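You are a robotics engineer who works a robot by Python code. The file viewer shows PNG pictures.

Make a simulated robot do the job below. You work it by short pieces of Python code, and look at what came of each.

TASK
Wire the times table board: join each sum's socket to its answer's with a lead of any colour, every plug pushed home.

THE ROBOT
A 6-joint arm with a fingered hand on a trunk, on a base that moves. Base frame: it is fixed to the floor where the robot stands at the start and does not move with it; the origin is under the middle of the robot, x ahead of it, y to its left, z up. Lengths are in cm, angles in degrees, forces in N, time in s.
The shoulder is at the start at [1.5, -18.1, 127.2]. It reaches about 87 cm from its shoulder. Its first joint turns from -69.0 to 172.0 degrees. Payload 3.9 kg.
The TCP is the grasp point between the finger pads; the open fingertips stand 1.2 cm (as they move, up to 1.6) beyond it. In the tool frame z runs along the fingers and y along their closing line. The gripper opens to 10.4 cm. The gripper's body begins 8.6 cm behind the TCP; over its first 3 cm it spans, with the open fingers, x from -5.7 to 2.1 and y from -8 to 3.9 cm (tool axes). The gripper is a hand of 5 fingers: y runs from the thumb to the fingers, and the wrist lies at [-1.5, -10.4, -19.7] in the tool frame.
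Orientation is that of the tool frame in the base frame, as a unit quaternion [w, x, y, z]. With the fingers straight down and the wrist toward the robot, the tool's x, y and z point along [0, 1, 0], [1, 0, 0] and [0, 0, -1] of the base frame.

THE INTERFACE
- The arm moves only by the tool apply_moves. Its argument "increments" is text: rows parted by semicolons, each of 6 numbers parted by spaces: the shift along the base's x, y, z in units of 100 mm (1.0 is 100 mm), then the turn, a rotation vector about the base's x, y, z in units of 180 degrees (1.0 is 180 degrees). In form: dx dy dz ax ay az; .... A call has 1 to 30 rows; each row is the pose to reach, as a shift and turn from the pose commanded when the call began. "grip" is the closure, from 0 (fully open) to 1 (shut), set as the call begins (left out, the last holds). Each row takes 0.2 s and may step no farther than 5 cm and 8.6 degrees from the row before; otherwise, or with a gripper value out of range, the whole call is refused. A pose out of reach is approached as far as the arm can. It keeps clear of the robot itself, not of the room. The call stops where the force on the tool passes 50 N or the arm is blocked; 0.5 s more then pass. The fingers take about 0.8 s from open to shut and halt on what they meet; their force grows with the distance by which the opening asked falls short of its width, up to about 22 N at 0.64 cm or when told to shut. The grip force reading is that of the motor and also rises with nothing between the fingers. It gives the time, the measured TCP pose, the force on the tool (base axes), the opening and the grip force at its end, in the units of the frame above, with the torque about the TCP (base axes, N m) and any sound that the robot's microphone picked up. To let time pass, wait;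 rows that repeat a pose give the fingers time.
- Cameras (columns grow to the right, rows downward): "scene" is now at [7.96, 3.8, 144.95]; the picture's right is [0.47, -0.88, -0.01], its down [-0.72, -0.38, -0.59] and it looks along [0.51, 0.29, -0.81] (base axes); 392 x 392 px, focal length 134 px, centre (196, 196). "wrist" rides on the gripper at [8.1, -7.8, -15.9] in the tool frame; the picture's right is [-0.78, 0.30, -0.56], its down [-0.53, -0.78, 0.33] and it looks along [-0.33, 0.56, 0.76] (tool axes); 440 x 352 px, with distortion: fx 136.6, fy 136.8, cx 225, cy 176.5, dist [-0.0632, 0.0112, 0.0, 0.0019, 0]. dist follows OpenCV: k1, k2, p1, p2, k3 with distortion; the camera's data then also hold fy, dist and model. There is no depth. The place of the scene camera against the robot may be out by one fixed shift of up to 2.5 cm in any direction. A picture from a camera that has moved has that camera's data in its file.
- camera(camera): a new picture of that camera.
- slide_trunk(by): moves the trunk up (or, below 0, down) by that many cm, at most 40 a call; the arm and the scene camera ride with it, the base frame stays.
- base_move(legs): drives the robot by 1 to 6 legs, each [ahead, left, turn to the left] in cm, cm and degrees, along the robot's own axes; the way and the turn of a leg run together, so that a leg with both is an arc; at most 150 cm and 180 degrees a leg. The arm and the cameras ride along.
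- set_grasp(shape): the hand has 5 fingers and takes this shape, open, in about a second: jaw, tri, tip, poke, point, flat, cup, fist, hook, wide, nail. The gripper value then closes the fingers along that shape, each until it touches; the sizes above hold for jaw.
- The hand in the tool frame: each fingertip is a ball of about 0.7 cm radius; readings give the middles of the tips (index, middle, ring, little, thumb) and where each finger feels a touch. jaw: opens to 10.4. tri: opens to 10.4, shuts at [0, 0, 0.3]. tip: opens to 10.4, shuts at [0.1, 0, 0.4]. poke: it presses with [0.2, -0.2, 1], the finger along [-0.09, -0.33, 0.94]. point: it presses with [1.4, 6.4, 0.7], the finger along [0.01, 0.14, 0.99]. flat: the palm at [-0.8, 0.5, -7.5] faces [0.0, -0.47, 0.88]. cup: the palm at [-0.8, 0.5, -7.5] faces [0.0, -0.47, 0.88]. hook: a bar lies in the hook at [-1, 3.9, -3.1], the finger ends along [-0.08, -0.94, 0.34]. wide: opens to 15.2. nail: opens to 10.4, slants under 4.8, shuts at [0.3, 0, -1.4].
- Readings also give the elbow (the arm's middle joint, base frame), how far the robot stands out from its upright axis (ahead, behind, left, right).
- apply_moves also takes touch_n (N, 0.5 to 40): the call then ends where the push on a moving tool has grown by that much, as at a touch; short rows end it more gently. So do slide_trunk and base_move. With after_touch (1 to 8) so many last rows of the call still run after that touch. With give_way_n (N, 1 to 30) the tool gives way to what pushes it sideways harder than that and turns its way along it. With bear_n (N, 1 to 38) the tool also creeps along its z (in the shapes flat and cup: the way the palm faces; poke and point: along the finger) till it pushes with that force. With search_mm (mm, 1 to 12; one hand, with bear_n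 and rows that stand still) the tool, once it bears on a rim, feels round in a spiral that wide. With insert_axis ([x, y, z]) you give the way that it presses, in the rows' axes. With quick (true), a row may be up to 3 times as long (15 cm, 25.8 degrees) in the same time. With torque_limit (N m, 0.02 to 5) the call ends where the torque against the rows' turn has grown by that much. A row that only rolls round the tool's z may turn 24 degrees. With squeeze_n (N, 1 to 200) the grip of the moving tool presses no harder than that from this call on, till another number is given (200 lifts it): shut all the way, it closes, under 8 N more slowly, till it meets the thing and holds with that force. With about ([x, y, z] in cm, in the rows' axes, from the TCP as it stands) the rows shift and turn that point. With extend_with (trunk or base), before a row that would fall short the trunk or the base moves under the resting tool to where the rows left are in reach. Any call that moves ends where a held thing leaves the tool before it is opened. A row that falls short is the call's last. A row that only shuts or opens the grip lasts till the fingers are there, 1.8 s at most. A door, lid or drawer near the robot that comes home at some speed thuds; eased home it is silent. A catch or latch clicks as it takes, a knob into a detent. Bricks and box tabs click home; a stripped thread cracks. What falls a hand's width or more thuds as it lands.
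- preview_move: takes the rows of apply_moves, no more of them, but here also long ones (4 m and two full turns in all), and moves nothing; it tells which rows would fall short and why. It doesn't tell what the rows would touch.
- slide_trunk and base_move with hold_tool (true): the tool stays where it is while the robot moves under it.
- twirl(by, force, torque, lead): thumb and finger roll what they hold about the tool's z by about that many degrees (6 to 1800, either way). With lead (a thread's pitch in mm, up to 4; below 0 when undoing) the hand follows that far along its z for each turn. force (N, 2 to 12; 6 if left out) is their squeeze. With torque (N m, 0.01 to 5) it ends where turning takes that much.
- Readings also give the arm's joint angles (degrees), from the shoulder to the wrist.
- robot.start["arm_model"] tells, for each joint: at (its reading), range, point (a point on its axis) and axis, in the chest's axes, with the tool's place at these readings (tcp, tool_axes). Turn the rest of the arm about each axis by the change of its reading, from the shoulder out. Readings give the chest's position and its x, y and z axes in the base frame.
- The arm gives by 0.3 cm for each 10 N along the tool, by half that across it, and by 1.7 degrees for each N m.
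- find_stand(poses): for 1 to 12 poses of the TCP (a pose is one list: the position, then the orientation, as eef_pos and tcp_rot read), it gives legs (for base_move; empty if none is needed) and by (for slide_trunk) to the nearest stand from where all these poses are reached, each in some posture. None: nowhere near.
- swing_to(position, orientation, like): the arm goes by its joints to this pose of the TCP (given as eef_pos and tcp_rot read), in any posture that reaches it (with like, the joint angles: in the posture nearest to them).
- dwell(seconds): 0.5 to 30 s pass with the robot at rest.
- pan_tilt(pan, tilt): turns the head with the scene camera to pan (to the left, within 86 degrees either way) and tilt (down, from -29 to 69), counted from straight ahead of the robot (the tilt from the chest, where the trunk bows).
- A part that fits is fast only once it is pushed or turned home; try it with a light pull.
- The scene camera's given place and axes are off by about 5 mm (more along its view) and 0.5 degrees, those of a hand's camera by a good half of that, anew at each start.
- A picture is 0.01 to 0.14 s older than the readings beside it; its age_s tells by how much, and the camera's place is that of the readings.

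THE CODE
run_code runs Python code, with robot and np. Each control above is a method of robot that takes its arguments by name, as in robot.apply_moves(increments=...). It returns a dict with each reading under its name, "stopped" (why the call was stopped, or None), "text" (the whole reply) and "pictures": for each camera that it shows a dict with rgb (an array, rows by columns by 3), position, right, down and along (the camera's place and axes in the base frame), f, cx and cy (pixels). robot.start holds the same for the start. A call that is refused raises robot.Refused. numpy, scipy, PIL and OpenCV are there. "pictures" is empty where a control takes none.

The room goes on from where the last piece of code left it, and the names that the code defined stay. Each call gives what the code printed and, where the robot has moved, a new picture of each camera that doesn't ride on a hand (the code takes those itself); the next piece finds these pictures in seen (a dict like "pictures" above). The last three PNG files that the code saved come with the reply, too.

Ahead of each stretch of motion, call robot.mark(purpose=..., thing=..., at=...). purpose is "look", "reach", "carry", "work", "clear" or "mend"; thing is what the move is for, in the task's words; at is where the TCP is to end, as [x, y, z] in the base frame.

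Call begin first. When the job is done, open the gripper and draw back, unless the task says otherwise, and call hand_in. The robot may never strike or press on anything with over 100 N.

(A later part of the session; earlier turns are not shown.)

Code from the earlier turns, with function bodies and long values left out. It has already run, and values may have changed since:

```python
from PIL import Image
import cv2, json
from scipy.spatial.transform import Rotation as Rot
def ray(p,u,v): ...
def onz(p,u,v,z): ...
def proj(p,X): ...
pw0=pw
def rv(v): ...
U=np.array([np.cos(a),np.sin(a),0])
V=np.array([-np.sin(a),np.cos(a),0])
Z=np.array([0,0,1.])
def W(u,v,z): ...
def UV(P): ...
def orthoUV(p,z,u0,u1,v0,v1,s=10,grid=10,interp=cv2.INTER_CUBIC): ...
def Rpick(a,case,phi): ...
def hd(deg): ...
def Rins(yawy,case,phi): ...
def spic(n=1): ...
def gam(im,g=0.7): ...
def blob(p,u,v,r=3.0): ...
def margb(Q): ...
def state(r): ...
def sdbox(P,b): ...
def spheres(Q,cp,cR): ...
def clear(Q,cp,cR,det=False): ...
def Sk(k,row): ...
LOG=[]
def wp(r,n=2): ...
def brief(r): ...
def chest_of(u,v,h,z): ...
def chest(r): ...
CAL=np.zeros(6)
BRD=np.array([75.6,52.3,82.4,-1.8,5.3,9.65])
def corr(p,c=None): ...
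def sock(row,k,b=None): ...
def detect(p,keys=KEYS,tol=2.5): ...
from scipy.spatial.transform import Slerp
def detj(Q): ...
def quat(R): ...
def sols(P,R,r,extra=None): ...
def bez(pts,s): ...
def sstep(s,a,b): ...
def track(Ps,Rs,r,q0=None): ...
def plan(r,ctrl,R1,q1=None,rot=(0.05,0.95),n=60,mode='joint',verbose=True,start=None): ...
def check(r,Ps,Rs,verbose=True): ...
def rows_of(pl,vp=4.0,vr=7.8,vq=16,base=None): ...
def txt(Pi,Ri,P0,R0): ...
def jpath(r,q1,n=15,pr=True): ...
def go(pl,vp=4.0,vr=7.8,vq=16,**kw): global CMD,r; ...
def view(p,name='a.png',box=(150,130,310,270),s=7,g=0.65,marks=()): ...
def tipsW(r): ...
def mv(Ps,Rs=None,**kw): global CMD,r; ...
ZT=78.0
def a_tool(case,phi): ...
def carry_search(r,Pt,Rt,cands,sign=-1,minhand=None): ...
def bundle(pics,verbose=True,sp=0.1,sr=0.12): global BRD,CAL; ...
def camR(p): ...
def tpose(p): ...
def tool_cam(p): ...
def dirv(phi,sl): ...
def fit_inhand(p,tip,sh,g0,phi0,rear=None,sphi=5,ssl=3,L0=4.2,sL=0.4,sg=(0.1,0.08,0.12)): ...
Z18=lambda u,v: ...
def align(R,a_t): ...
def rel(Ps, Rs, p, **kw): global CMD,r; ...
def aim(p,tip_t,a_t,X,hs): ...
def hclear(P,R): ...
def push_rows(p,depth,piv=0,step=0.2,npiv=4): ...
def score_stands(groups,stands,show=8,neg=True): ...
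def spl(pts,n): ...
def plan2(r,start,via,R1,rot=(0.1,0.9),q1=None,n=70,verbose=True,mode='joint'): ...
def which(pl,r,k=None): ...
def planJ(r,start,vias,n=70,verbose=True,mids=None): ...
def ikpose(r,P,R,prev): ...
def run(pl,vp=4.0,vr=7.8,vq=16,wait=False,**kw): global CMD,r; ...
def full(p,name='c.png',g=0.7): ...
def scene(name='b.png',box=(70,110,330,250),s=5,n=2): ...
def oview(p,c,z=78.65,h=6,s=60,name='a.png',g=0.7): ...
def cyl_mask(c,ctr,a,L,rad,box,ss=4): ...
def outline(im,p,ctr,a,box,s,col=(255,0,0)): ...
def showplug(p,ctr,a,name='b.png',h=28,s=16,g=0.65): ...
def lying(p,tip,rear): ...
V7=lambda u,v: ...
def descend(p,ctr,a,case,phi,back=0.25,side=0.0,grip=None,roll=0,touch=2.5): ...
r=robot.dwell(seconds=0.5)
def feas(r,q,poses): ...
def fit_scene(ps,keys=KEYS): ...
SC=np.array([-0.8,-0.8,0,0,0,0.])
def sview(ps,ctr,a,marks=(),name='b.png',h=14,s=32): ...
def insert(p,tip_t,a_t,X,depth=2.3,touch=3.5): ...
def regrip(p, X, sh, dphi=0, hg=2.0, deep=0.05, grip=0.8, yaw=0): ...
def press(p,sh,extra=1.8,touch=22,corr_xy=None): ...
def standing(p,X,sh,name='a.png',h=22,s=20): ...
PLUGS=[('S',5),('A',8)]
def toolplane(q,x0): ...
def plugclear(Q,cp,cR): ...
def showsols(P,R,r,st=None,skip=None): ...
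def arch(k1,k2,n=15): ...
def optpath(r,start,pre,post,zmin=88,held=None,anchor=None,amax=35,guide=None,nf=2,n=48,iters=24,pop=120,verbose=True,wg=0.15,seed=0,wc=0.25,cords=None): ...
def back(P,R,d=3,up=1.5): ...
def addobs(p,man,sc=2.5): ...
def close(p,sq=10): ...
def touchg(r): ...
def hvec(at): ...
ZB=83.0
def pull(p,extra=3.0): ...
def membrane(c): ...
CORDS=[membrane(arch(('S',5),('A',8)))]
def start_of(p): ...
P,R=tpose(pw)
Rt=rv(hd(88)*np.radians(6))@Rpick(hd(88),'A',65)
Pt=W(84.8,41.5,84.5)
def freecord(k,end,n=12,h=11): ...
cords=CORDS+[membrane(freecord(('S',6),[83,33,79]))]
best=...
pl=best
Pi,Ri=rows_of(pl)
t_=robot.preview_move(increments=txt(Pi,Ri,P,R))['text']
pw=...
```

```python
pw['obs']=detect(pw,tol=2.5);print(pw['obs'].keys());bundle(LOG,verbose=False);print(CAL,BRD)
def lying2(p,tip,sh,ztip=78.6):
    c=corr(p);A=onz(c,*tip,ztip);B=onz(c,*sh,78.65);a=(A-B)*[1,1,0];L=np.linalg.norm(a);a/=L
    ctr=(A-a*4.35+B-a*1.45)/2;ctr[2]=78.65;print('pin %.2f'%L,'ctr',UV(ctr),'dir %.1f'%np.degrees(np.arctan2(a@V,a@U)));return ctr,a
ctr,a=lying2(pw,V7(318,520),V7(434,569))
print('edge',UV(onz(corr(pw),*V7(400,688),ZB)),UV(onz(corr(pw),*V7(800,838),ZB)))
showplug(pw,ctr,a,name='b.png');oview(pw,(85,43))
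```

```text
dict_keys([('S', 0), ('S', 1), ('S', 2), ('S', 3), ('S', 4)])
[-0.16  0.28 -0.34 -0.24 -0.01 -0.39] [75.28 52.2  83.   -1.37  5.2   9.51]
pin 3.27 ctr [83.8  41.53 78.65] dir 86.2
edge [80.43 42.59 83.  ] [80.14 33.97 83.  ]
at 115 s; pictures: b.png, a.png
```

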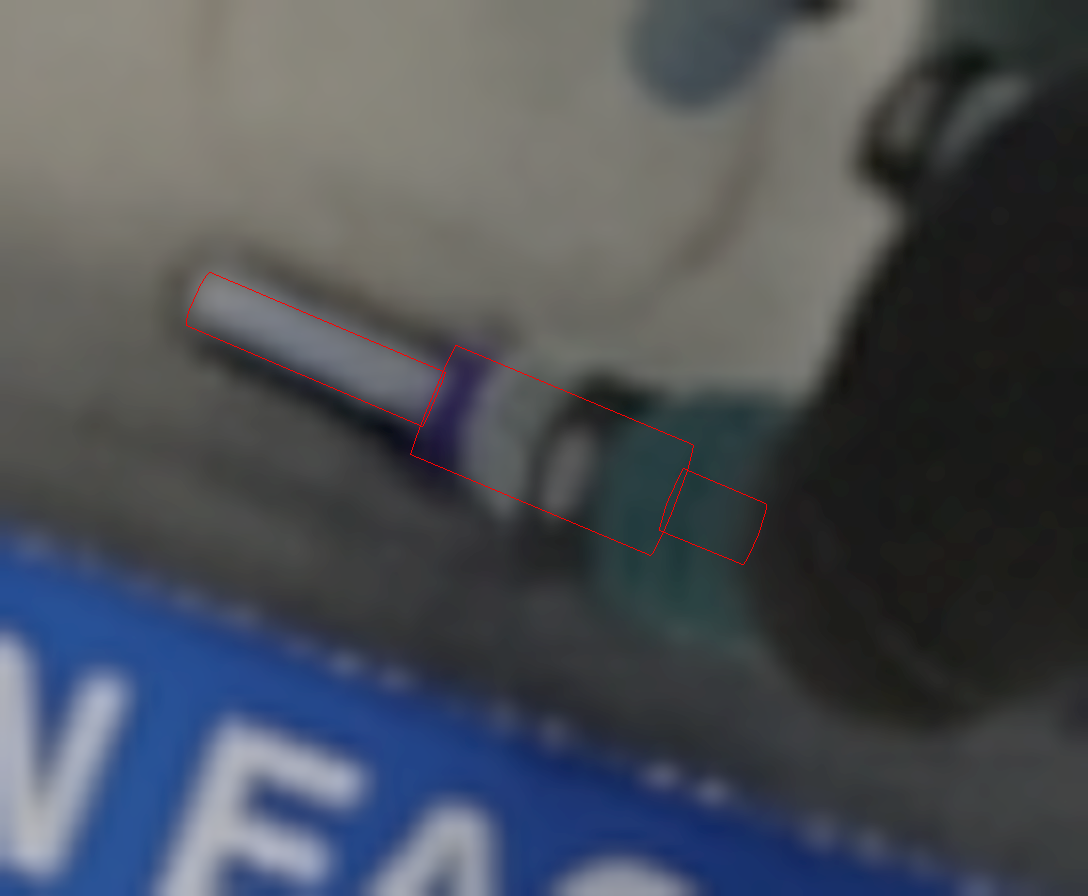

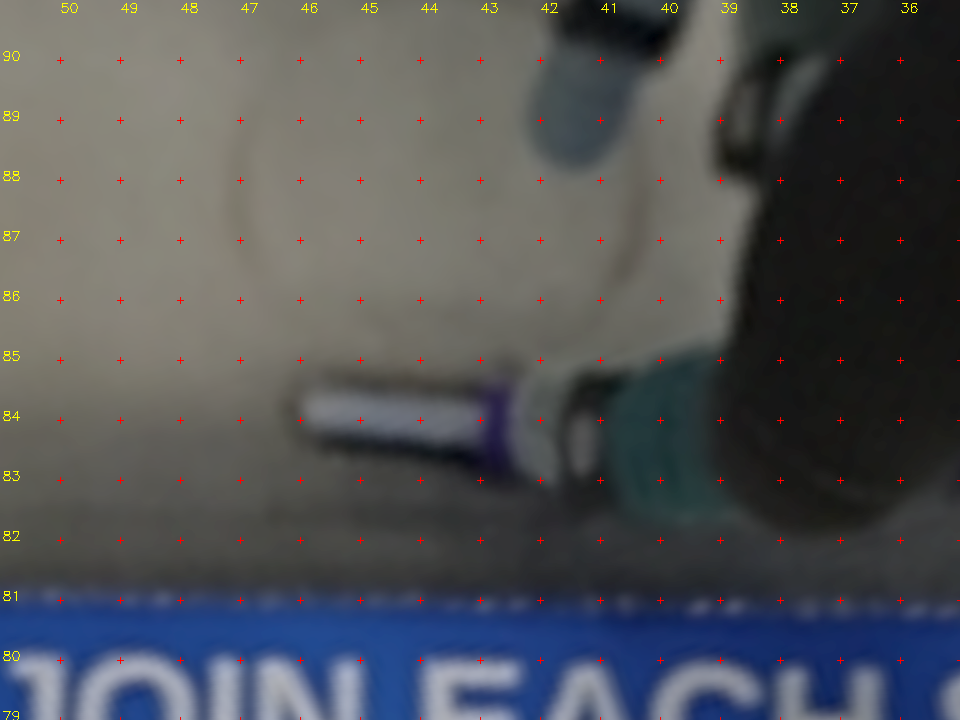

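```python
P,R=tpose(pw)
Rr=lambda roll:rv(hd(90)*np.radians(roll))@Rpick(hd(90),'A',65)
wps=[(84.6,6.0,6),(84.45,5.2,6),(84.4,4.4,6),(84.4,3.7,6),(84.4,3.1,6),(84.45,2.6,6),(84.6,2.2,6),(84.75,1.9,5.5),(84.9,1.65,4.5),(85.05,1.5,3.5),(85.15,1.35,2.5),(85.2,1.2,2),(85.2,1.05,2),(85.2,0.9,2),(85.2,0.75,2)]
rel([W(u,41.1,ZT+h) for u,h,_ in wps],[Rr(k) for _,_,k in wps],pw,touch_n=3)
pw=wp(r,2);print(UV(tpose(pw)[0]));showplug(pw,ctr,a,name='a.png',h=30,s=15)
```

```text
t 119.3 stop stopped in row 15: the force on the tool changed by as much as was asked; the commanded pose now lies on the row's line, as far along as the tool got UV [85.25 41.1  79.32] F [-0.61  0.06  0.1 ] T [ 0.02 -0.01  0.02] w 2.44 gf 0.1 q [51.6, 2.0, 0.0, 60.6, 6.2, -63.4, 32.4]
   > touch: [[-0.54, 1.98, 1.14], -, -, -, -]
   > joints allow a turn about the tool's z of: [50.0, -60.0]
   > stopped in row 15: the force on the tool changed by as much as was asked; the commanded pose now lies on the row's line, as far along as the tool got
[85.27 41.08 79.25]
at 119 s; pictures: scene, a.png
```

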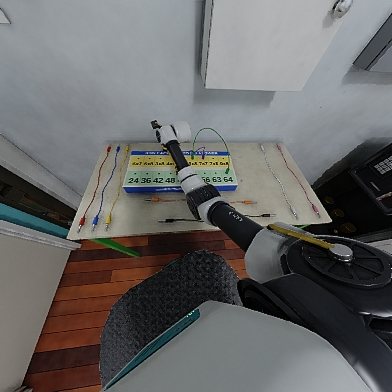

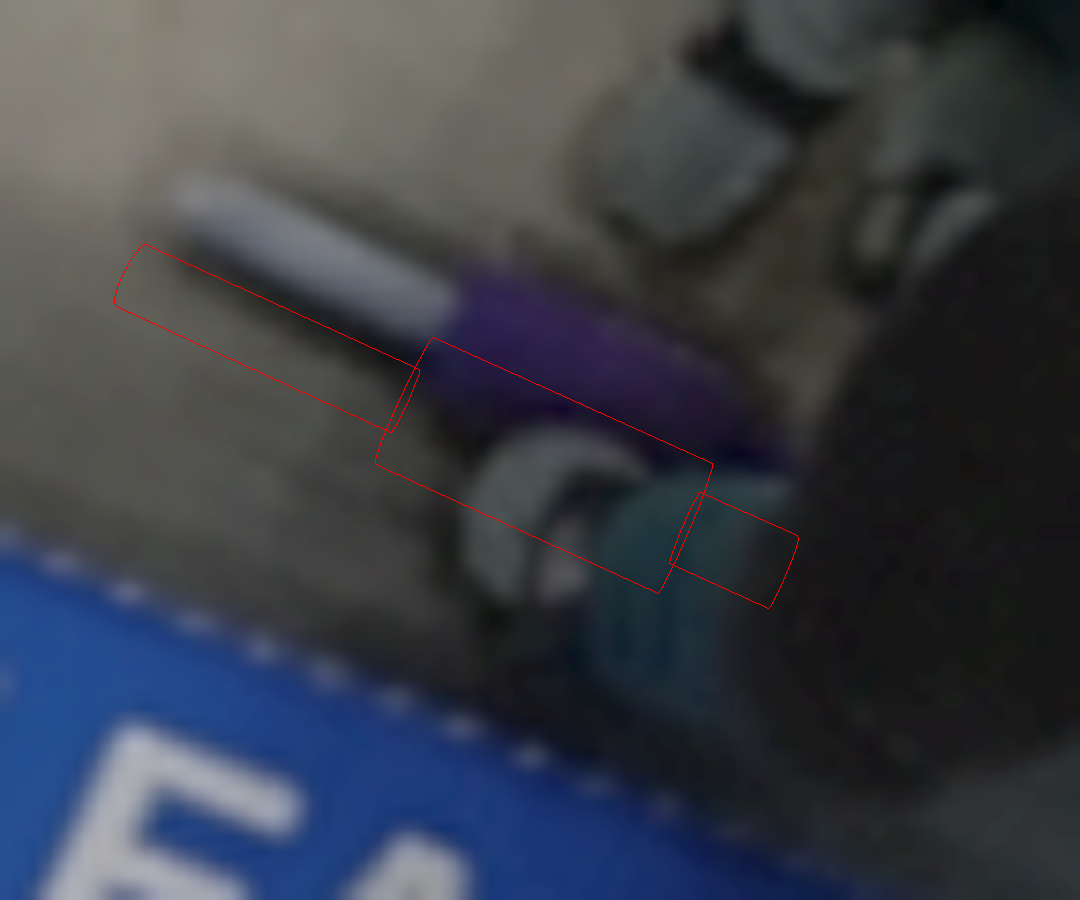

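```python
pw=close(pw);P,R=tpose(pw);gA=touchg(r);print(gA)
view(pw,name='a.png',box=(180,175,250,225),s=16,g=0.55);pwg=pw
A4=sock('A',4)
for y in (30,45,60,75,90,105,120,135):
    print(y,end='');showsols(A4+Z*6,Rins(y,'A',65),r);showsols(A4+Z*3,Rins(y,'A',65),r)
```

```text
t 120.9 stop None UV [85.28 41.13 79.27] F [ 0.57  0.57 -0.1 ] T [0.   0.   0.01] w 1.07 gf 4.5 q [51.4, 2.0, 0.0, 60.9, 6.2, -63.6, 32.5]
   > mean force: [0.12, 0.08, 0.75]
   > touch: [[0.05, 0.76, 0.49], -, -, -, [-0.09, -0.6, 0.46]]
   > joints allow a turn about the tool's z of: [50.0, -60.0]
[[0.07, 1.2, 0.37], [-0.82, -0.34, -5.36], [-2.49, -0.66, -6.13], [-3.56, -0.77, -6.69], [0.0, -1.14, 0.35]]
[-0.02  0.08  0.47]
30    none
    none
45    none
    none
60    none
    none
75    [  7 -21 133  -8 -62 -90] marg 2 det -9.0 hand 5.4 arm 10.3 plug 12.2 ('S', 5) part 2
    [  3 -20 130  -7 -56 -89] marg 3 det -9.4 hand 2.4 arm 9.6 plug 11.5 ('S', 5) part 5
90    [  5   0 137  15 -66 -86] marg 7 det -8.5 hand 5.4 arm 7.3 plug 11.4 ('S', 5) part 2
    [  1   0 134  16 -60 -88] marg 10 det -9.2 hand 2.4 arm 7.1 plug 11.0 ('S', 5) part 2
105    [  2  25 136  40 -56 -81] marg 8 det -7.3 hand 5.4 arm 5.1 plug 10.5 ('S', 5) part 2
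    [ -1  23 133  41 -53 -86] marg 11 det -8.3 hand 2.4 arm 5.5 plug 10.0 ('S', 5) part 2
120    [  1  46 131  70 -44 -93] marg 13 det -5.8 hand 4.4 arm 8.6 plug 8.5 ('A', 8) part 14
    [  0  42 129  70 -45 -99] marg 15 det -7.0 hand 2.4 arm 6.9 plug 6.0 ('A', 8) part 14
135    [   8   54  122  101  -51 -117] marg 22 det -7.7 hand 2.7 arm 9.6 plug 3.8 ('A', 8) part 13
    [   7   50  119   99  -52 -121] marg 25 det -9.2 hand -0.3 arm 6.5 plug 3.0 ('A', 8) part 14
at 121 s; pictures: scene, a.png
```

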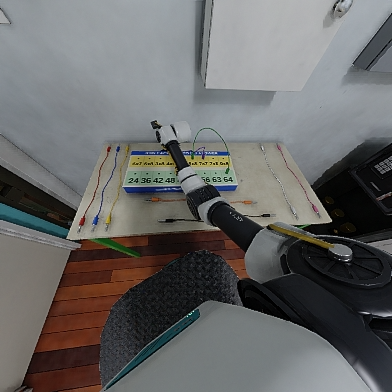

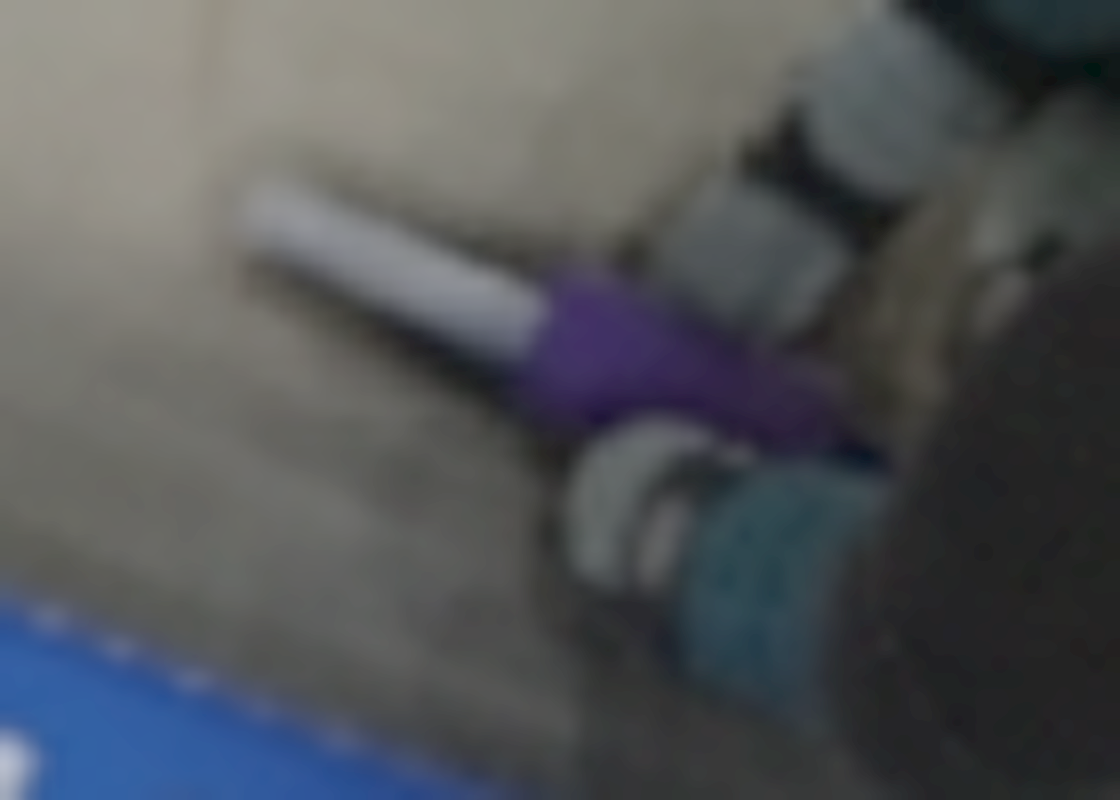

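```python
def carry(r,p,X,case,phi,yaw,pre=None,h=6.3,**kw):
    P,R=tpose(p);at=dirv(phi if case=='A' else -phi,0);Rt=Rins(yaw,case,phi);Pt=X+Z*(h-0.3)-Rt[:,2]*0.5*np.array([1,1,0])+Z*0.3
    if pre is None: pre=[(P+Z*3,R)]
    pl=optpath(r,(P,R),pre,[(Pt+Z*1.5,Rt),(Pt,Rt)],held=at*4.6+[0,0,0.5],**kw)
    pl['ok']&=feas(r,pl['Q'][-1],[(Pt-Z*3.6,Rt)])
    if pl['ok']:
        Pi,Ri=rows_of(pl,3);Pi=Pi[:29];Ri=Ri[:29];t_=robot.preview_move(increments=txt(Pi,Ri,P,R))['text'];print(t_.split('\n')[0][:300]);pl['ok']=t_.startswith('every row')
    return pl
pl=carry(r,pw,A4,'A',65,105,pre=[(P+W(0.5,0,3),R),(P+W(0,0.5,6.5),R)],zmin=86,wc=0.6)
if pl['ok']:
    robot.mark(purpose='carry',thing='purple lead, second plug to socket 49',at=(A4+Z*3).tolist())
    run(pl,vp=3.3);print(r['fingertips'])
    pw=wp(r,5);view(pw,name='a.png',box=(175,170,245,220),s=16,g=0.6,marks=[A4]);full(pw);ps=scene(box=(140,110,280,200),s=9)
```

```text
ok True cost 49.2 marg 5 det -30.7..-6.4 hand 1.4 arm 3.7 rows 22 end [  1.  26. 137.  40. -56. -80.]
    hand table 1.4 step 0 part 5
    hand board 1.4 step 0 part 2
    hand wall 4.5 step 7 part 1
    hand cab 3.7 step 54 part 8
    arm table 3.7 step 73 part 7
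    arm cab 4.0 step 25 part 0
    (85 41 79.3) (86 41 82.2) (85 41 85.1) (84 41 88.1) (82 39 90.9) (80 38 92.8) (79 36 93.3) (77 33 95.2) (74 31 97.4) (73 31 96.4) (70 32 93.2) (67 32 91.6) (65 31 90.9)
    plugs [ 5.3  7.6 10.2 11.3 12.  10.   7.9  7.9  8.5  6.6  7.   8.6] 
    cords [0.8 2.4 4.5 4.9 4.7 4.3 2.7 2.6 2.5 2.7 6.  8.3]
   [ -2.  23. 134.  40. -52. -87.] e 0.00 marg 10 det -8.1 hand 2.1 arm 5.9
every row is in reach
t 126.0 stop None UV [64.77 31.62 89.28] F [0.1  0.39 0.4 ] T [-0.    0.02 -0.02] w 0.8 gf 4.7 q [1.8, 23.2, 0.0, 137.6, 38.8, -58.6, -82.0]
   > touch: [[0.08, 0.74, 0.59], -, -, -, [-0.07, -0.48, 0.47]]
   > joints allow a turn about the tool's z of: [60.0, -60.0]
rows 23 err [-0.06  0.11 -0.02] [-0.15 -0.02 -0.01]
[[0.07, 1.2, 0.37], [-0.81, -0.39, -5.67], [-2.49, -0.53, -6.43], [-3.72, -0.66, -6.89], [0.1, -1.1, 0.33]]
at 126 s; pictures: scene, a.png, c.png, b.png
```

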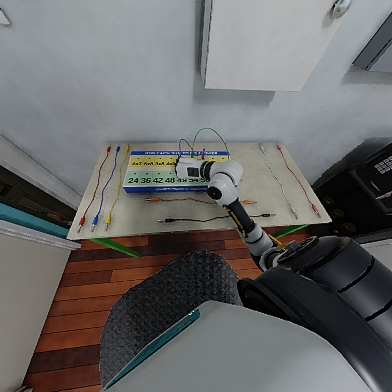

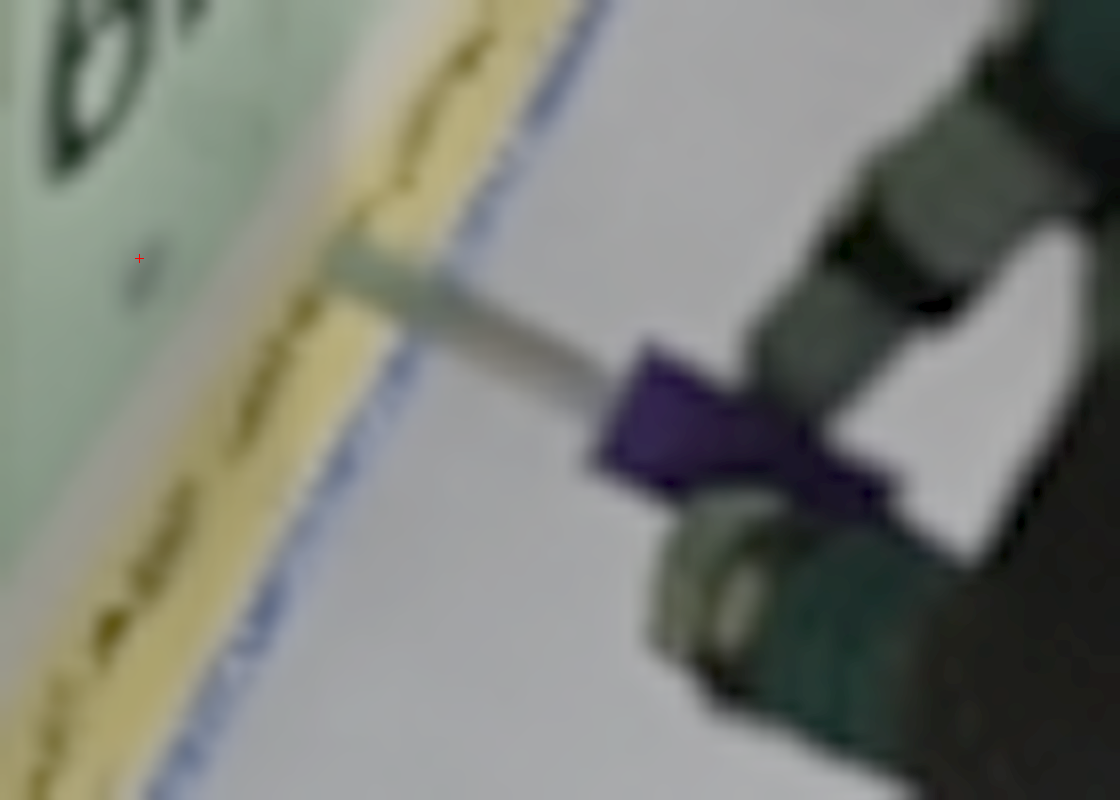

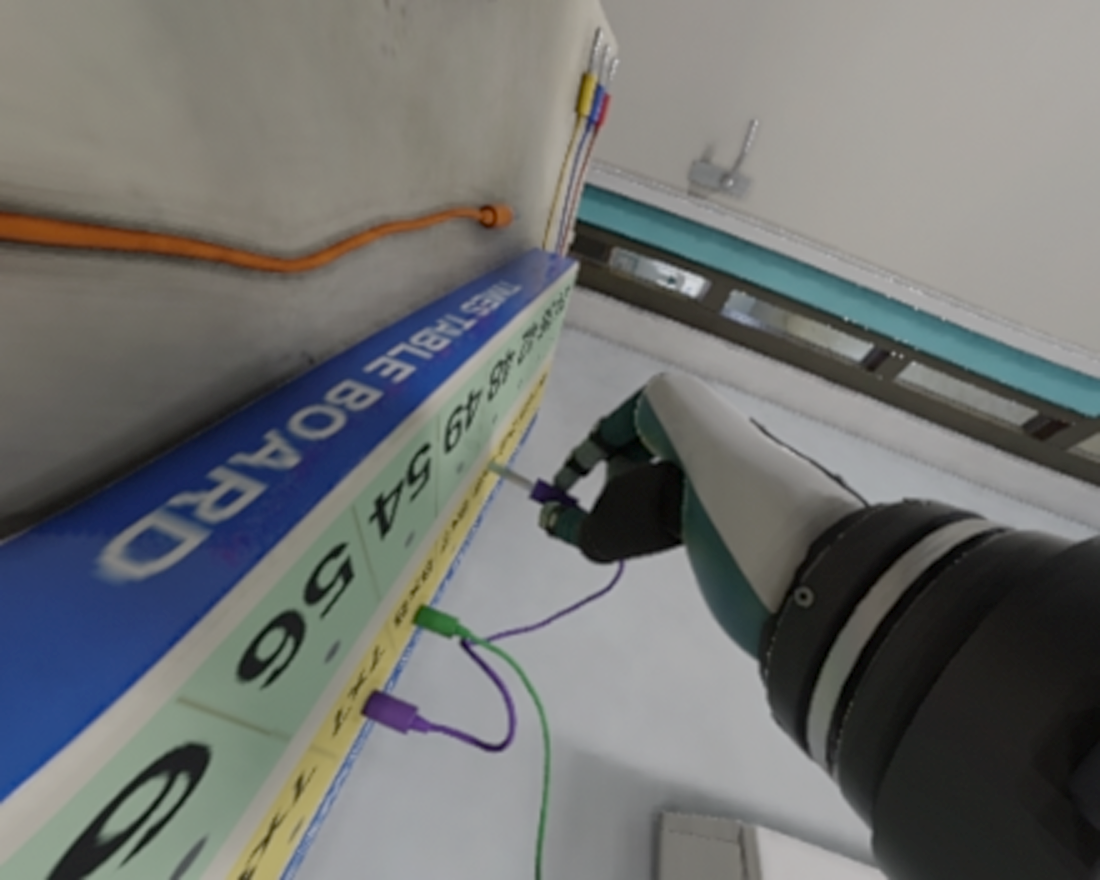

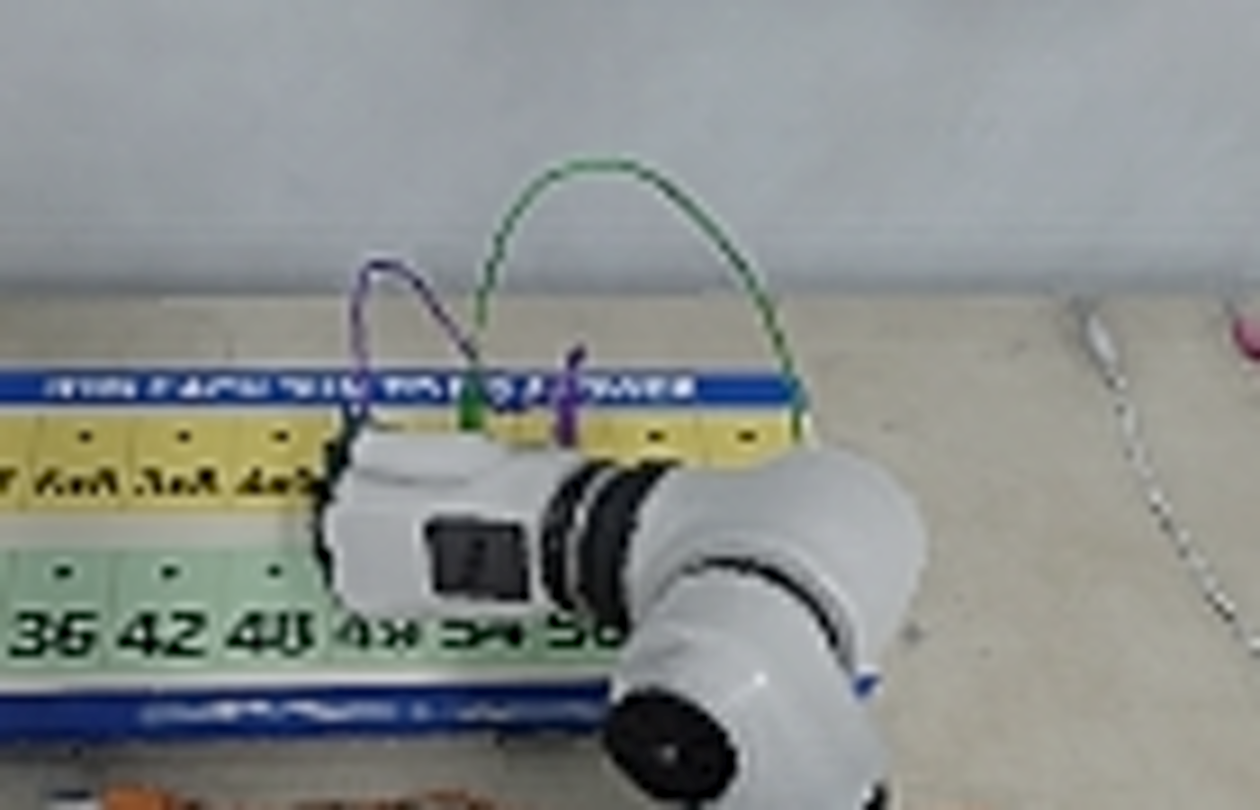

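```python
B16=lambda u,v,b=(175,170):np.array([b[0]+(u+.5)/16-.5,b[1]+(v+.5)/16-.5])
def ontable(p,tip,sh):
    P,R=tpose(p);c=corr(p);A=R.T@(onz(c,*tip,78.62)-P);B=R.T@(onz(c,*sh,78.65)-P);a=(A-B)/np.linalg.norm(A-B)
    print('on table: tip',A,'sh',B,'phi %.1f slope %.1f len %.2f'%(np.degrees(np.arctan2(a[0],a[2])),np.degrees(np.arcsin(a[1])),np.linalg.norm(A-B)));return A,B
ontable(pwg,B16(243,200,(180,175)),B16(540,332,(180,175)))
def localX(p,key,uv=None):
    c=corr(p);X=sock(*key)
    if uv is None:
        b=blob(p,*proj(c,X)[0],3.5);uv=b[:2];print('blob',np.round(b,2),'pred',proj(c,X)[0])
    o,d=ray(c,*uv);Y=o+d*((X-o)@d);dX=Y-X;print('socket off',UV(dX));dX[2]=0;return X+dX
tip_t,a_t=fit_inhand(pw,B16(320,247),B16(617,402),touchg(r)*[1,0.5,1],65,rear=B16(877,535),L0=4.5,sL=0.25,sphi=4)
X=localX(pw,('A',4));P,R=tpose(pw);print(UV(P+R@tip_t-X),UV(R@a_t))
ct=tip_t-a_t*4.35;showplug(pw,P+R@ct,R@a_t,name='a.png',h=26,s=17)
```

```text
on table: tip [4.07 0.39 2.61] sh [1.32 0.19 1.29] phi 64.4 slope 3.7 len 3.05
g [0.01 0.05 0.53] phi 73.1 slope 3.0 L 4.54 tip [4.36 0.28 1.85] sd [0.07 0.12 0.24] res [ 0.81  0.83 -1.48 -1.11  0.08 -0.21  0.02  2.03  0.98  0.18  1.49  0.41]
blob [183.91 186.88   0.24] pred [183.23 185.66]
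socket off [ 0.11 -0.08  0.15]
[-0.87  0.31  1.65] [-0.15  0.01 -0.99]
at 126 s; pictures: a.png
```

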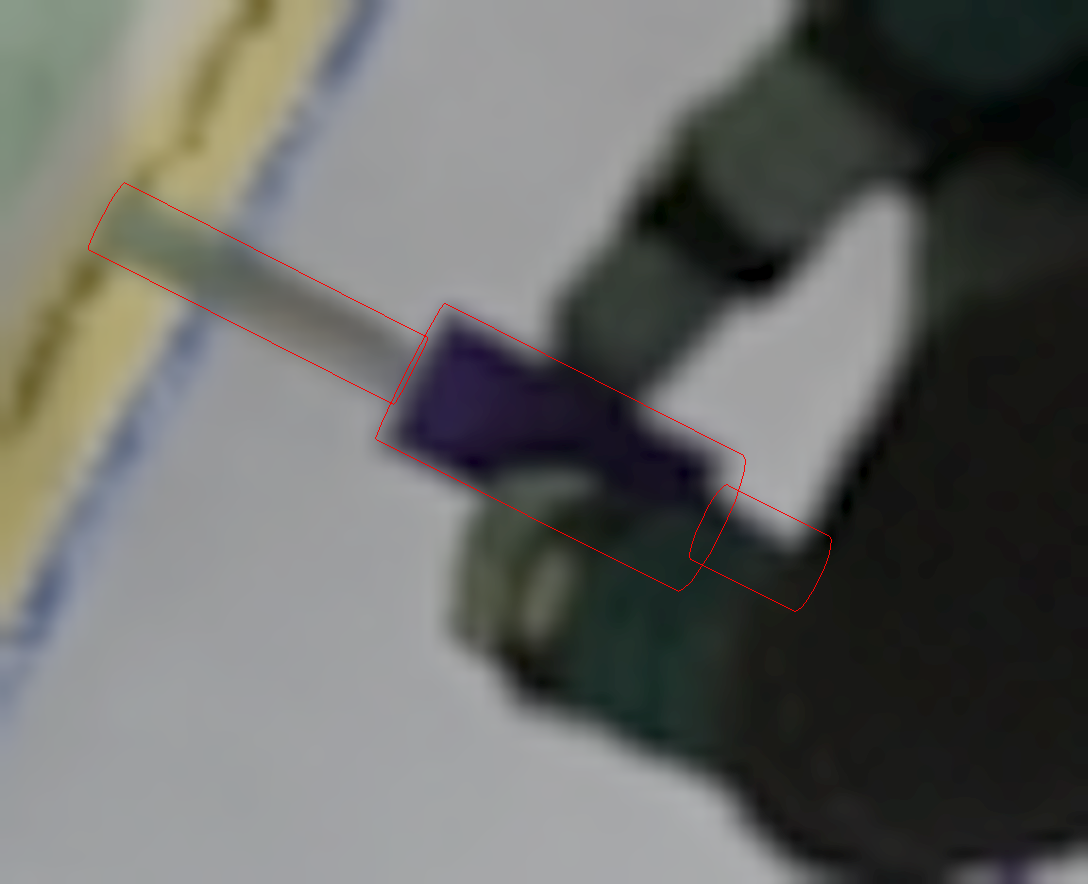

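```python
R1=align(R,a_t)
ok=feas(r,np.array(r['joint angles']),[(X+Z*0.8-R1@tip_t,R1),(X-Z*1.9-R1@tip_t,R1)])
if ok:
    robot.mark(purpose='work',thing='purple lead, second plug into socket 49',at=(X+Z*3.5).tolist())
    pw=insert(pw,tip_t,a_t,X,depth=2.1,touch=4.5)
    P,R=tpose(pw);showplug(pw,P+R@ct,R@a_t,name='a.png',h=26,s=17)
```

```text
[ -3.  22. 136.  37. -49. -92.] e 0.01 marg 8 det -7.2 hand 4.5 arm 6.8
   [ -5.  20. 133.  39. -45. -97.] e 0.00 marg 11 det -8.0 hand 1.8 arm 6.5
t 129.7 stop stopped in row 16: the force on the tool changed by as much as was asked; the commanded pose now lies on the row's line, as far along as the tool got UV [64.91 31.32 86.56] F [-1.41 -0.24 -0.2 ] T [ 0.04 -0.01  0.04] w 0.81 gf 8.8 q [-3.8, 19.4, 0.0, 134.5, 37.8, -48.2, -95.6]
   > touch: [[0.09, 0.67, 0.48], -, -, -, [-0.04, -0.51, 0.51]]
   > joints allow a turn about the tool's z of: [70.0, -40.0]
   > stopped in row 16: the force on the tool changed by as much as was asked; the commanded pose now lies on the row's line, as far along as the tool got
tip - socket [-0.09 -0.06 -1.05]
at 130 s; pictures: scene, a.png
```

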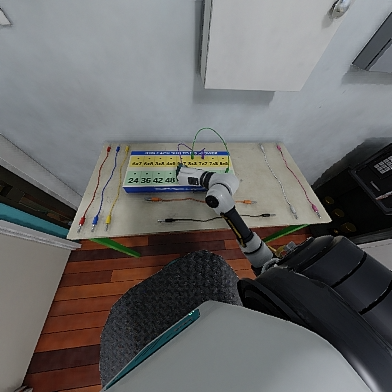

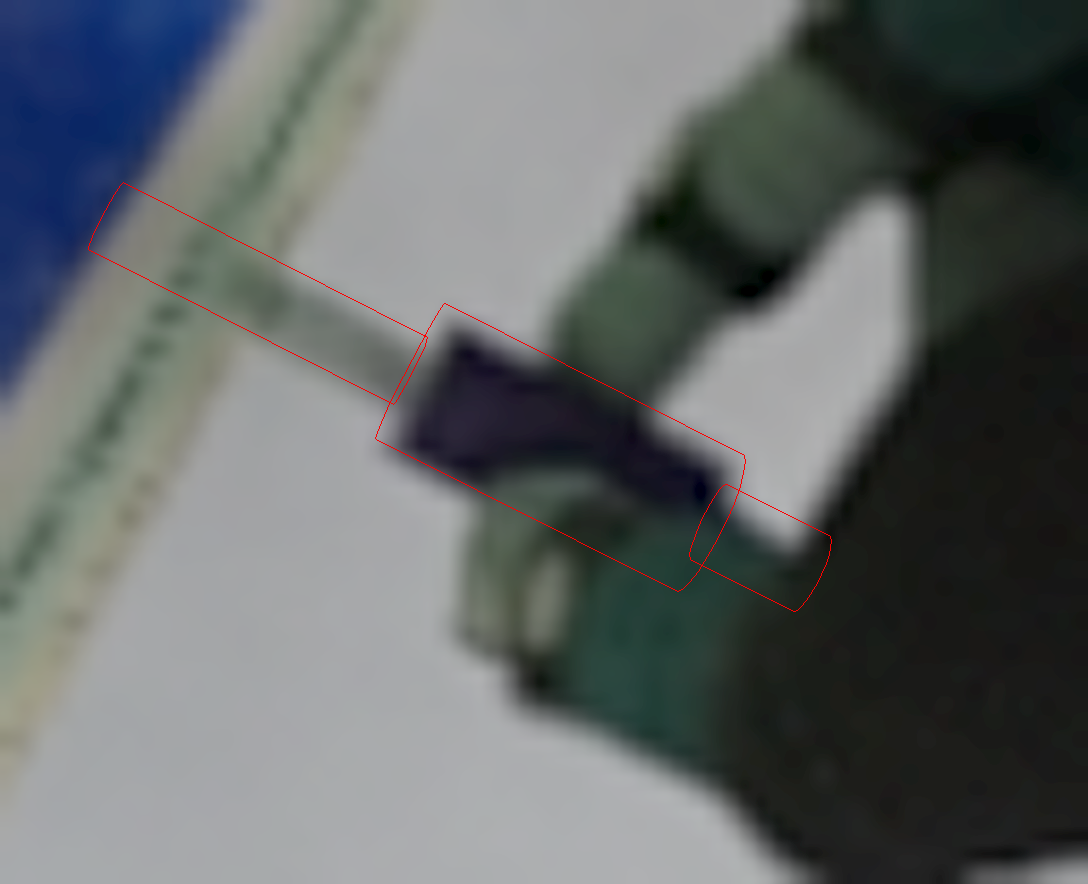

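```python
def outline(im,p,ctr,a,box,s,col=(255,0,0)):
    c=corr(p)
    for cc,L,rad in ((ctr,2.8,0.6),(ctr+a*2.9,3.0,0.3),(ctr-a*1.9,1.0,0.34)):
        uv=cyl_mask(c,cc,a,L,rad,box);pts=((uv-box[:2]+.5)*s).astype(np.int32)
        cv2.polylines(im,[cv2.convexHull(pts)],True,col,1)
    return im
def standing(p,X,sh,name='a.png',h=26,s=17):
    return showplug(p,X+Z*(sh+1.4),-Z,name=name,h=h,s=s)
NK=np.array([0,-0.12,0.36])
def neck(p,X,sh,dphi=0,grip=0.81):
    P,R=tpose(p);R1=R@rv([0,np.radians(dphi),0]);Pt=X+Z*(sh+3.42)-R1@NK
    sl=Slerp([0,1],Rot.from_matrix([R,R1]));n=max(2,int(np.ceil(abs(dphi)/5)))
    rel([P]+[P+(Pt-P)*i/n for i in range(1,n+1)],[R]+[sl(i/n).as_matrix() for i in range(1,n+1)],p,grip=grip)
    q=wp(r,3);P,R=tpose(q);print('pinch point - socket',UV(P+R@NK-X));return q
def pushneck(p,X,sh,extra=1.65,touch=21,top=None):
    P,R=tpose(p);d=(X-(P+R@NK))*[1,1,0];h=(P+R@NK-X)[2];tot=h-3.42+extra;n=int(np.ceil(tot/0.3))
    Ps=[P,P+d]+[P+d-Z*tot*i/n for i in range(1,n+1)]
    rel(Ps,[R]*len(Ps),p,grip=1.0,squeeze_n=10,touch_n=touch)
    q=wp(r,2);P,R=tpose(q);print('pinch point - socket',UV(P+R@NK-X));return q
pw=neck(pw,X,2.0,dphi=5)
standing(pw,X,2.0)
```

```text
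t 131.5 stop None UV [65.22 31.52 88.52] F [ 0.26 -0.17  0.2 ] T [ 0.   -0.03  0.  ] w 1.83 gf 0.0 q [1.0, 20.0, 0.0, 136.6, 36.3, -57.6, -88.0]
   > joints allow a turn about the tool's z of: [60.0, -60.0]
pinch point - socket [ 0.16 -0.08  5.43]
at 131 s; pictures: scene, a.png
```

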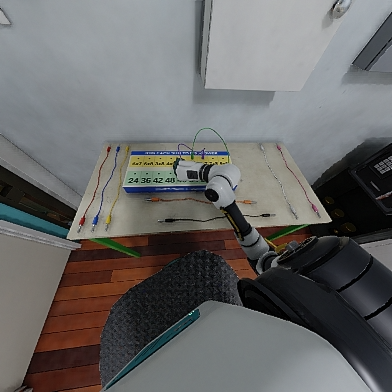

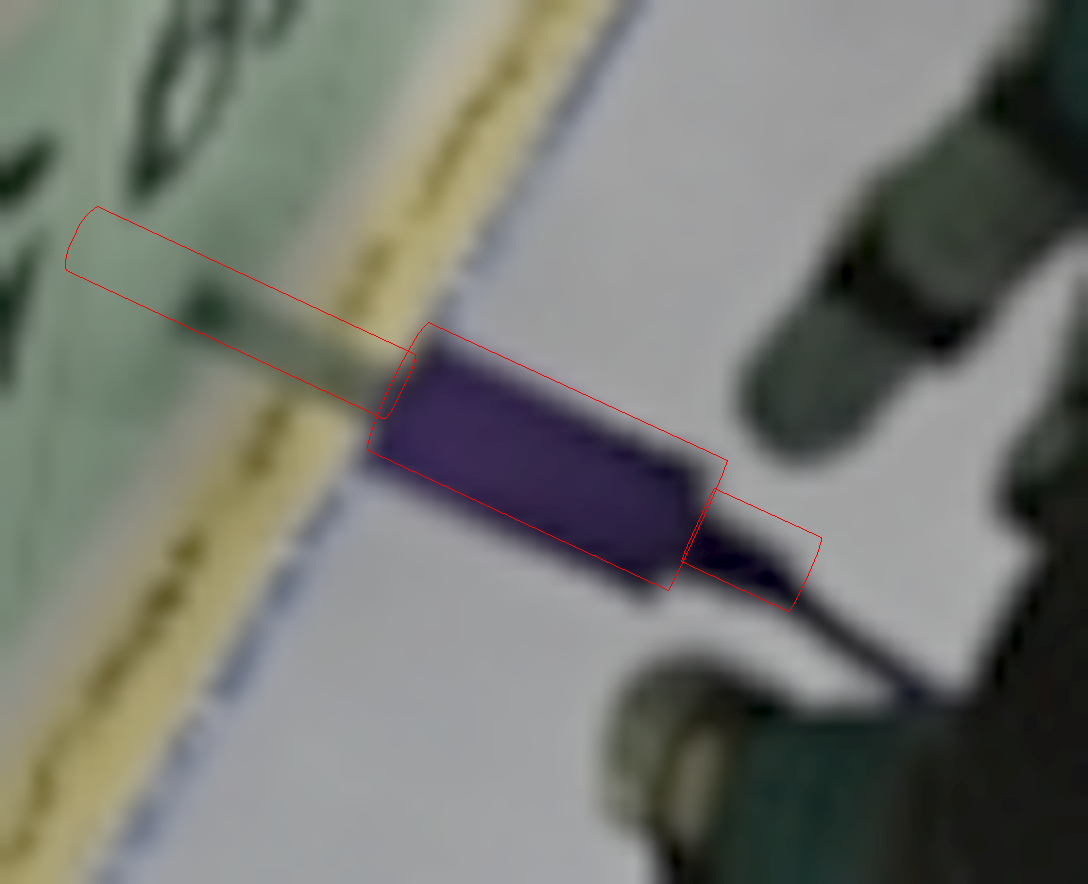

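```python
pw=pushneck(pw,X,2.0);standing(pw,X,0)
if 'snap' in r['text']:
    pw=pull(pw);PLUGS.append(('A',4));standing(pw,X,0,name='b.png')
```

```text
t 135.9 stop stopped in row 15: the force on the tool changed by as much as was asked; the commanded pose now lies on the row's line, as far along as the tool got UV [65.   31.71 86.54] F [-0.81 -2.27  3.5 ] T [ 0.05 -0.   -0.03] w 0.0 gf 9.6 q [-1.4, 18.3, 0.0, 134.7, 36.9, -53.7, -91.9]
   > touch: [[0.34, 0.26, 0.5], -, -, -, [-0.06, -0.55, 0.32]]
   > joints allow a turn about the tool's z of: [60.0, -40.0]
   > heard: snap
   > stopped in row 15: the force on the tool changed by as much as was asked; the commanded pose now lies on the row's line, as far along as the tool got
pinch point - socket [-0.08  0.1   3.5 ]
t 137.1 stop None UV [65.07 31.76 86.78] F [-2.15 -0.67 -0.4 ] T [0.03 0.02 0.  ] w 0.0 gf 4.5 q [-0.6, 18.6, 0.0, 135.2, 36.6, -55.7, -90.4]
   > touch: [[0.22, 0.08, 0.47], -, -, -, [0.1, -0.51, 0.54]]
   > joints allow a turn about the tool's z of: [60.0, -60.0]
TCP [64.92 31.8  86.86]
at 137 s; pictures: scene, a.png, b.png
```

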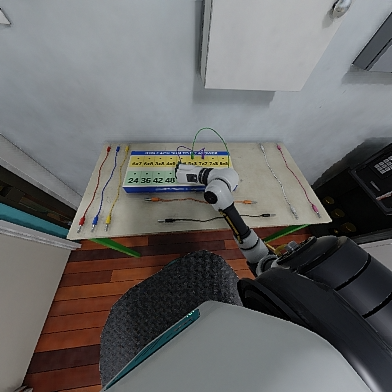

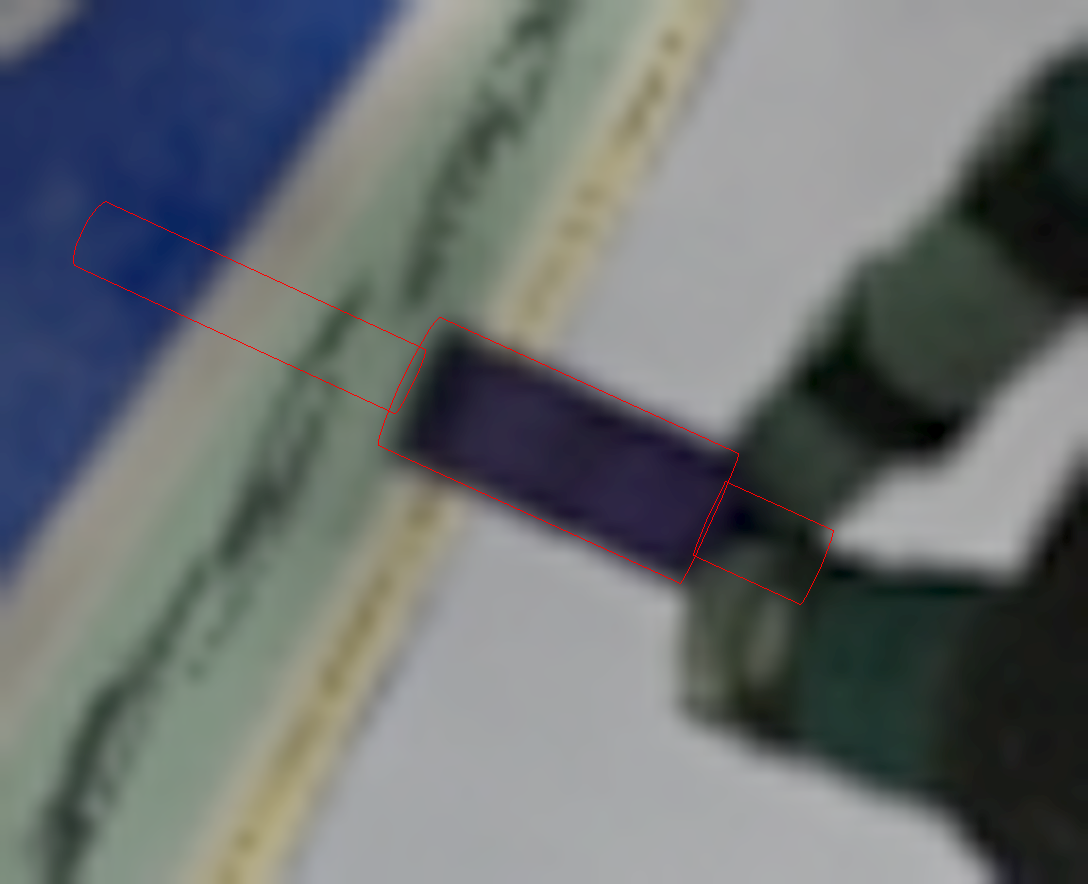

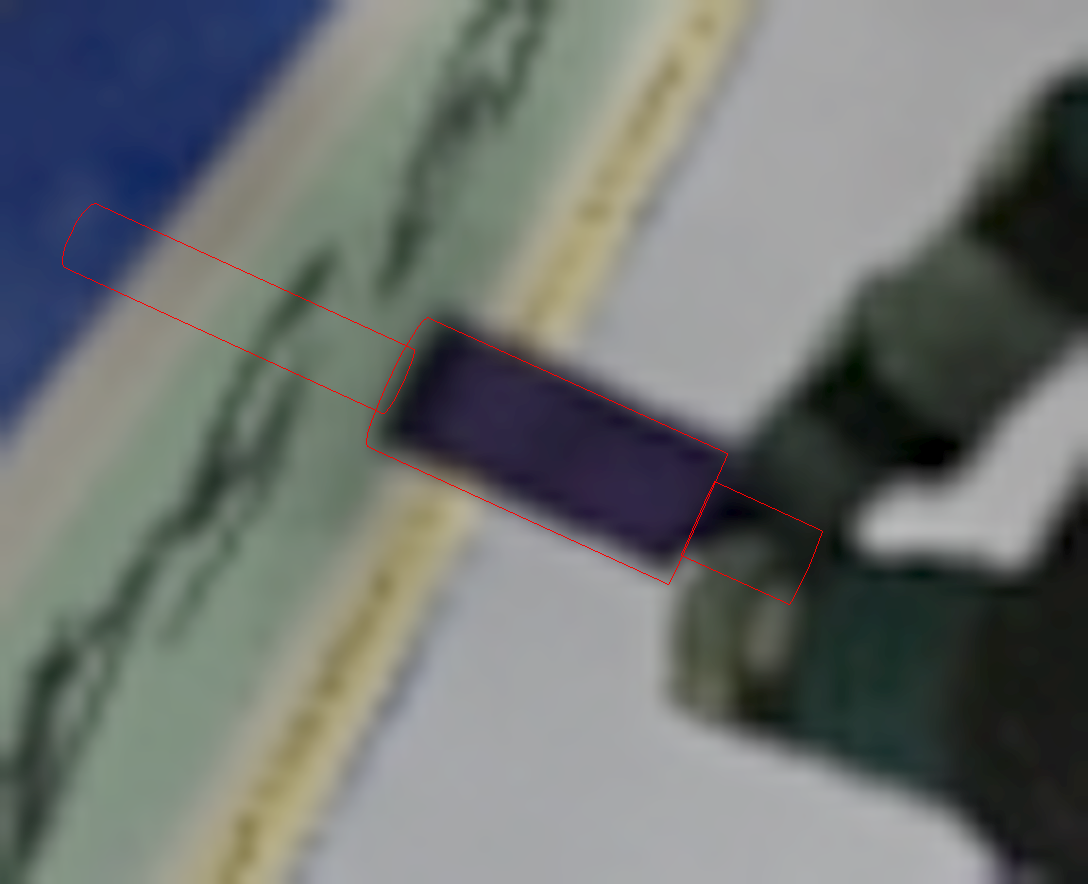

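```python
ps=spic(3);fit_scene(ps,[('S',0),('S',1),('S',2),('S',3),('S',7),('S',8),('A',0),('A',1),('A',2)])
Image.fromarray(gam(np.vstack([orthoUV(corr(ps,SC),78.6,38,96,-36,78,s=10,grid=5),np.hstack([np.zeros((580,580,3),np.uint8),orthoUV(corr(pw0),78.6,38,96,-36,20,s=10,grid=5)])]),0.8)).save('a.png')
pk=lambda u,v,d,c,phi:(W(u,v,79.3),Rpick(hd(d),c,phi))
ins=lambda k,c,phi,ys,h=3.5:[(sock(*k)+Z*h,Rins(y,c,phi)) for y in ys]
stands=[(u,v,h,z) for u in (0,10) for v in (-30,-20,-10,0,10,20) for h in (5,20,35,50) for z in (108,114,122)]
print('option 1')
G=[[pk(87.7,-17,0,'B',50)],ins(('S',7),'B',50,(0,15,30)),[pk(54,-9,230,'A',60)],ins(('A',6),'A',60,(75,90,105,120)),[pk(87.7,-27.5,0,'B',50)]]
out,idx=score_stands(G,stands,6)
print('option 1 B')
G=[[pk(87.7,-17,0,'B',50)],ins(('S',7),'B',50,(0,15,30)),[pk(54,-9,230,'B',50)],ins(('A',6),'B',50,(-90,-70,-50)),[pk(87.7,-27.5,0,'B',50)]]
out,idx=score_stands(G,stands,6)
print('option 2')
G=[[pk(46.7,-17,180,'A',60)],ins(('A',6),'A',60,(75,90,105,120)),[pk(78,-5,300,'B',52)],ins(('S',7),'B',50,(0,15,30)),[pk(46.7,-27.7,180,'A',60)]]
out,idx=score_stands(G,stands,6)
```

```text
scene cal [-0.62 -0.68  0.89  0.03  0.02 -0.05] 9 0.0343802958707594
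option 1
(10, 10, 35, 108) [13 28  6  5  9] [0, 2, 0, 1, 0]
(10, 0, 50, 122) [15 38 11 26  2] [0, 2, 0, 2, 0]
(0, -20, 50, 114) [36 43 -9 28 19] [0, 1, 0, 3, 0]
(0, -20, 50, 108) [39 39 -9 17 22] [0, 2, 0, 2, 0]
(0, -30, 50, 108) [34 34 -9 20 24] [0, 1, 0, 3, 0]
(10, -20, 50, 122) [38 39 -9 17 17] [0, 2, 0, 3, 0]
option 1 B
(0, -20, 50, 108) [39 39 -9  9 22] [0, 2, 0, 2, 0]
(0, -20, 50, 114) [36 43 -9 11 19] [0, 1, 0, 2, 0]
(10, -20, 50, 122) [38 39 -9  3 17] [0, 2, 0, 2, 0]
(10, -10, 35, 122) [39 33  1 -9 18] [0, 2, 0, 0, 0]
(10, -30, 50, 114) [43 32 -9 -9 21] [0, 2, 0, 0, 0]
(10, -30, 50, 122) [44 26 -9 -9 26] [0, 1, 0, 0, 0]
option 2
(10, 10, 20, 122) [25 21 21 35 19] [0, 3, 0, 1, 0]
(0, 0, 35, 122) [32 32 15 43 29] [0, 3, 0, 1, 0]
(0, 10, 35, 122) [30 45 16 52 13] [0, 3, 0, 0, 0]
(0, -10, 35, 122) [25 20 14 28 32] [0, 3, 0, 0, 0]
(0, -20, 35, 114) [18 10 14 19 31] [0, 3, 0, 0, 0]
(10, -30, 50, 122) [26 11 16 26  9] [0, 3, 0, 1, 0]
at 137 s; pictures: a.png
```

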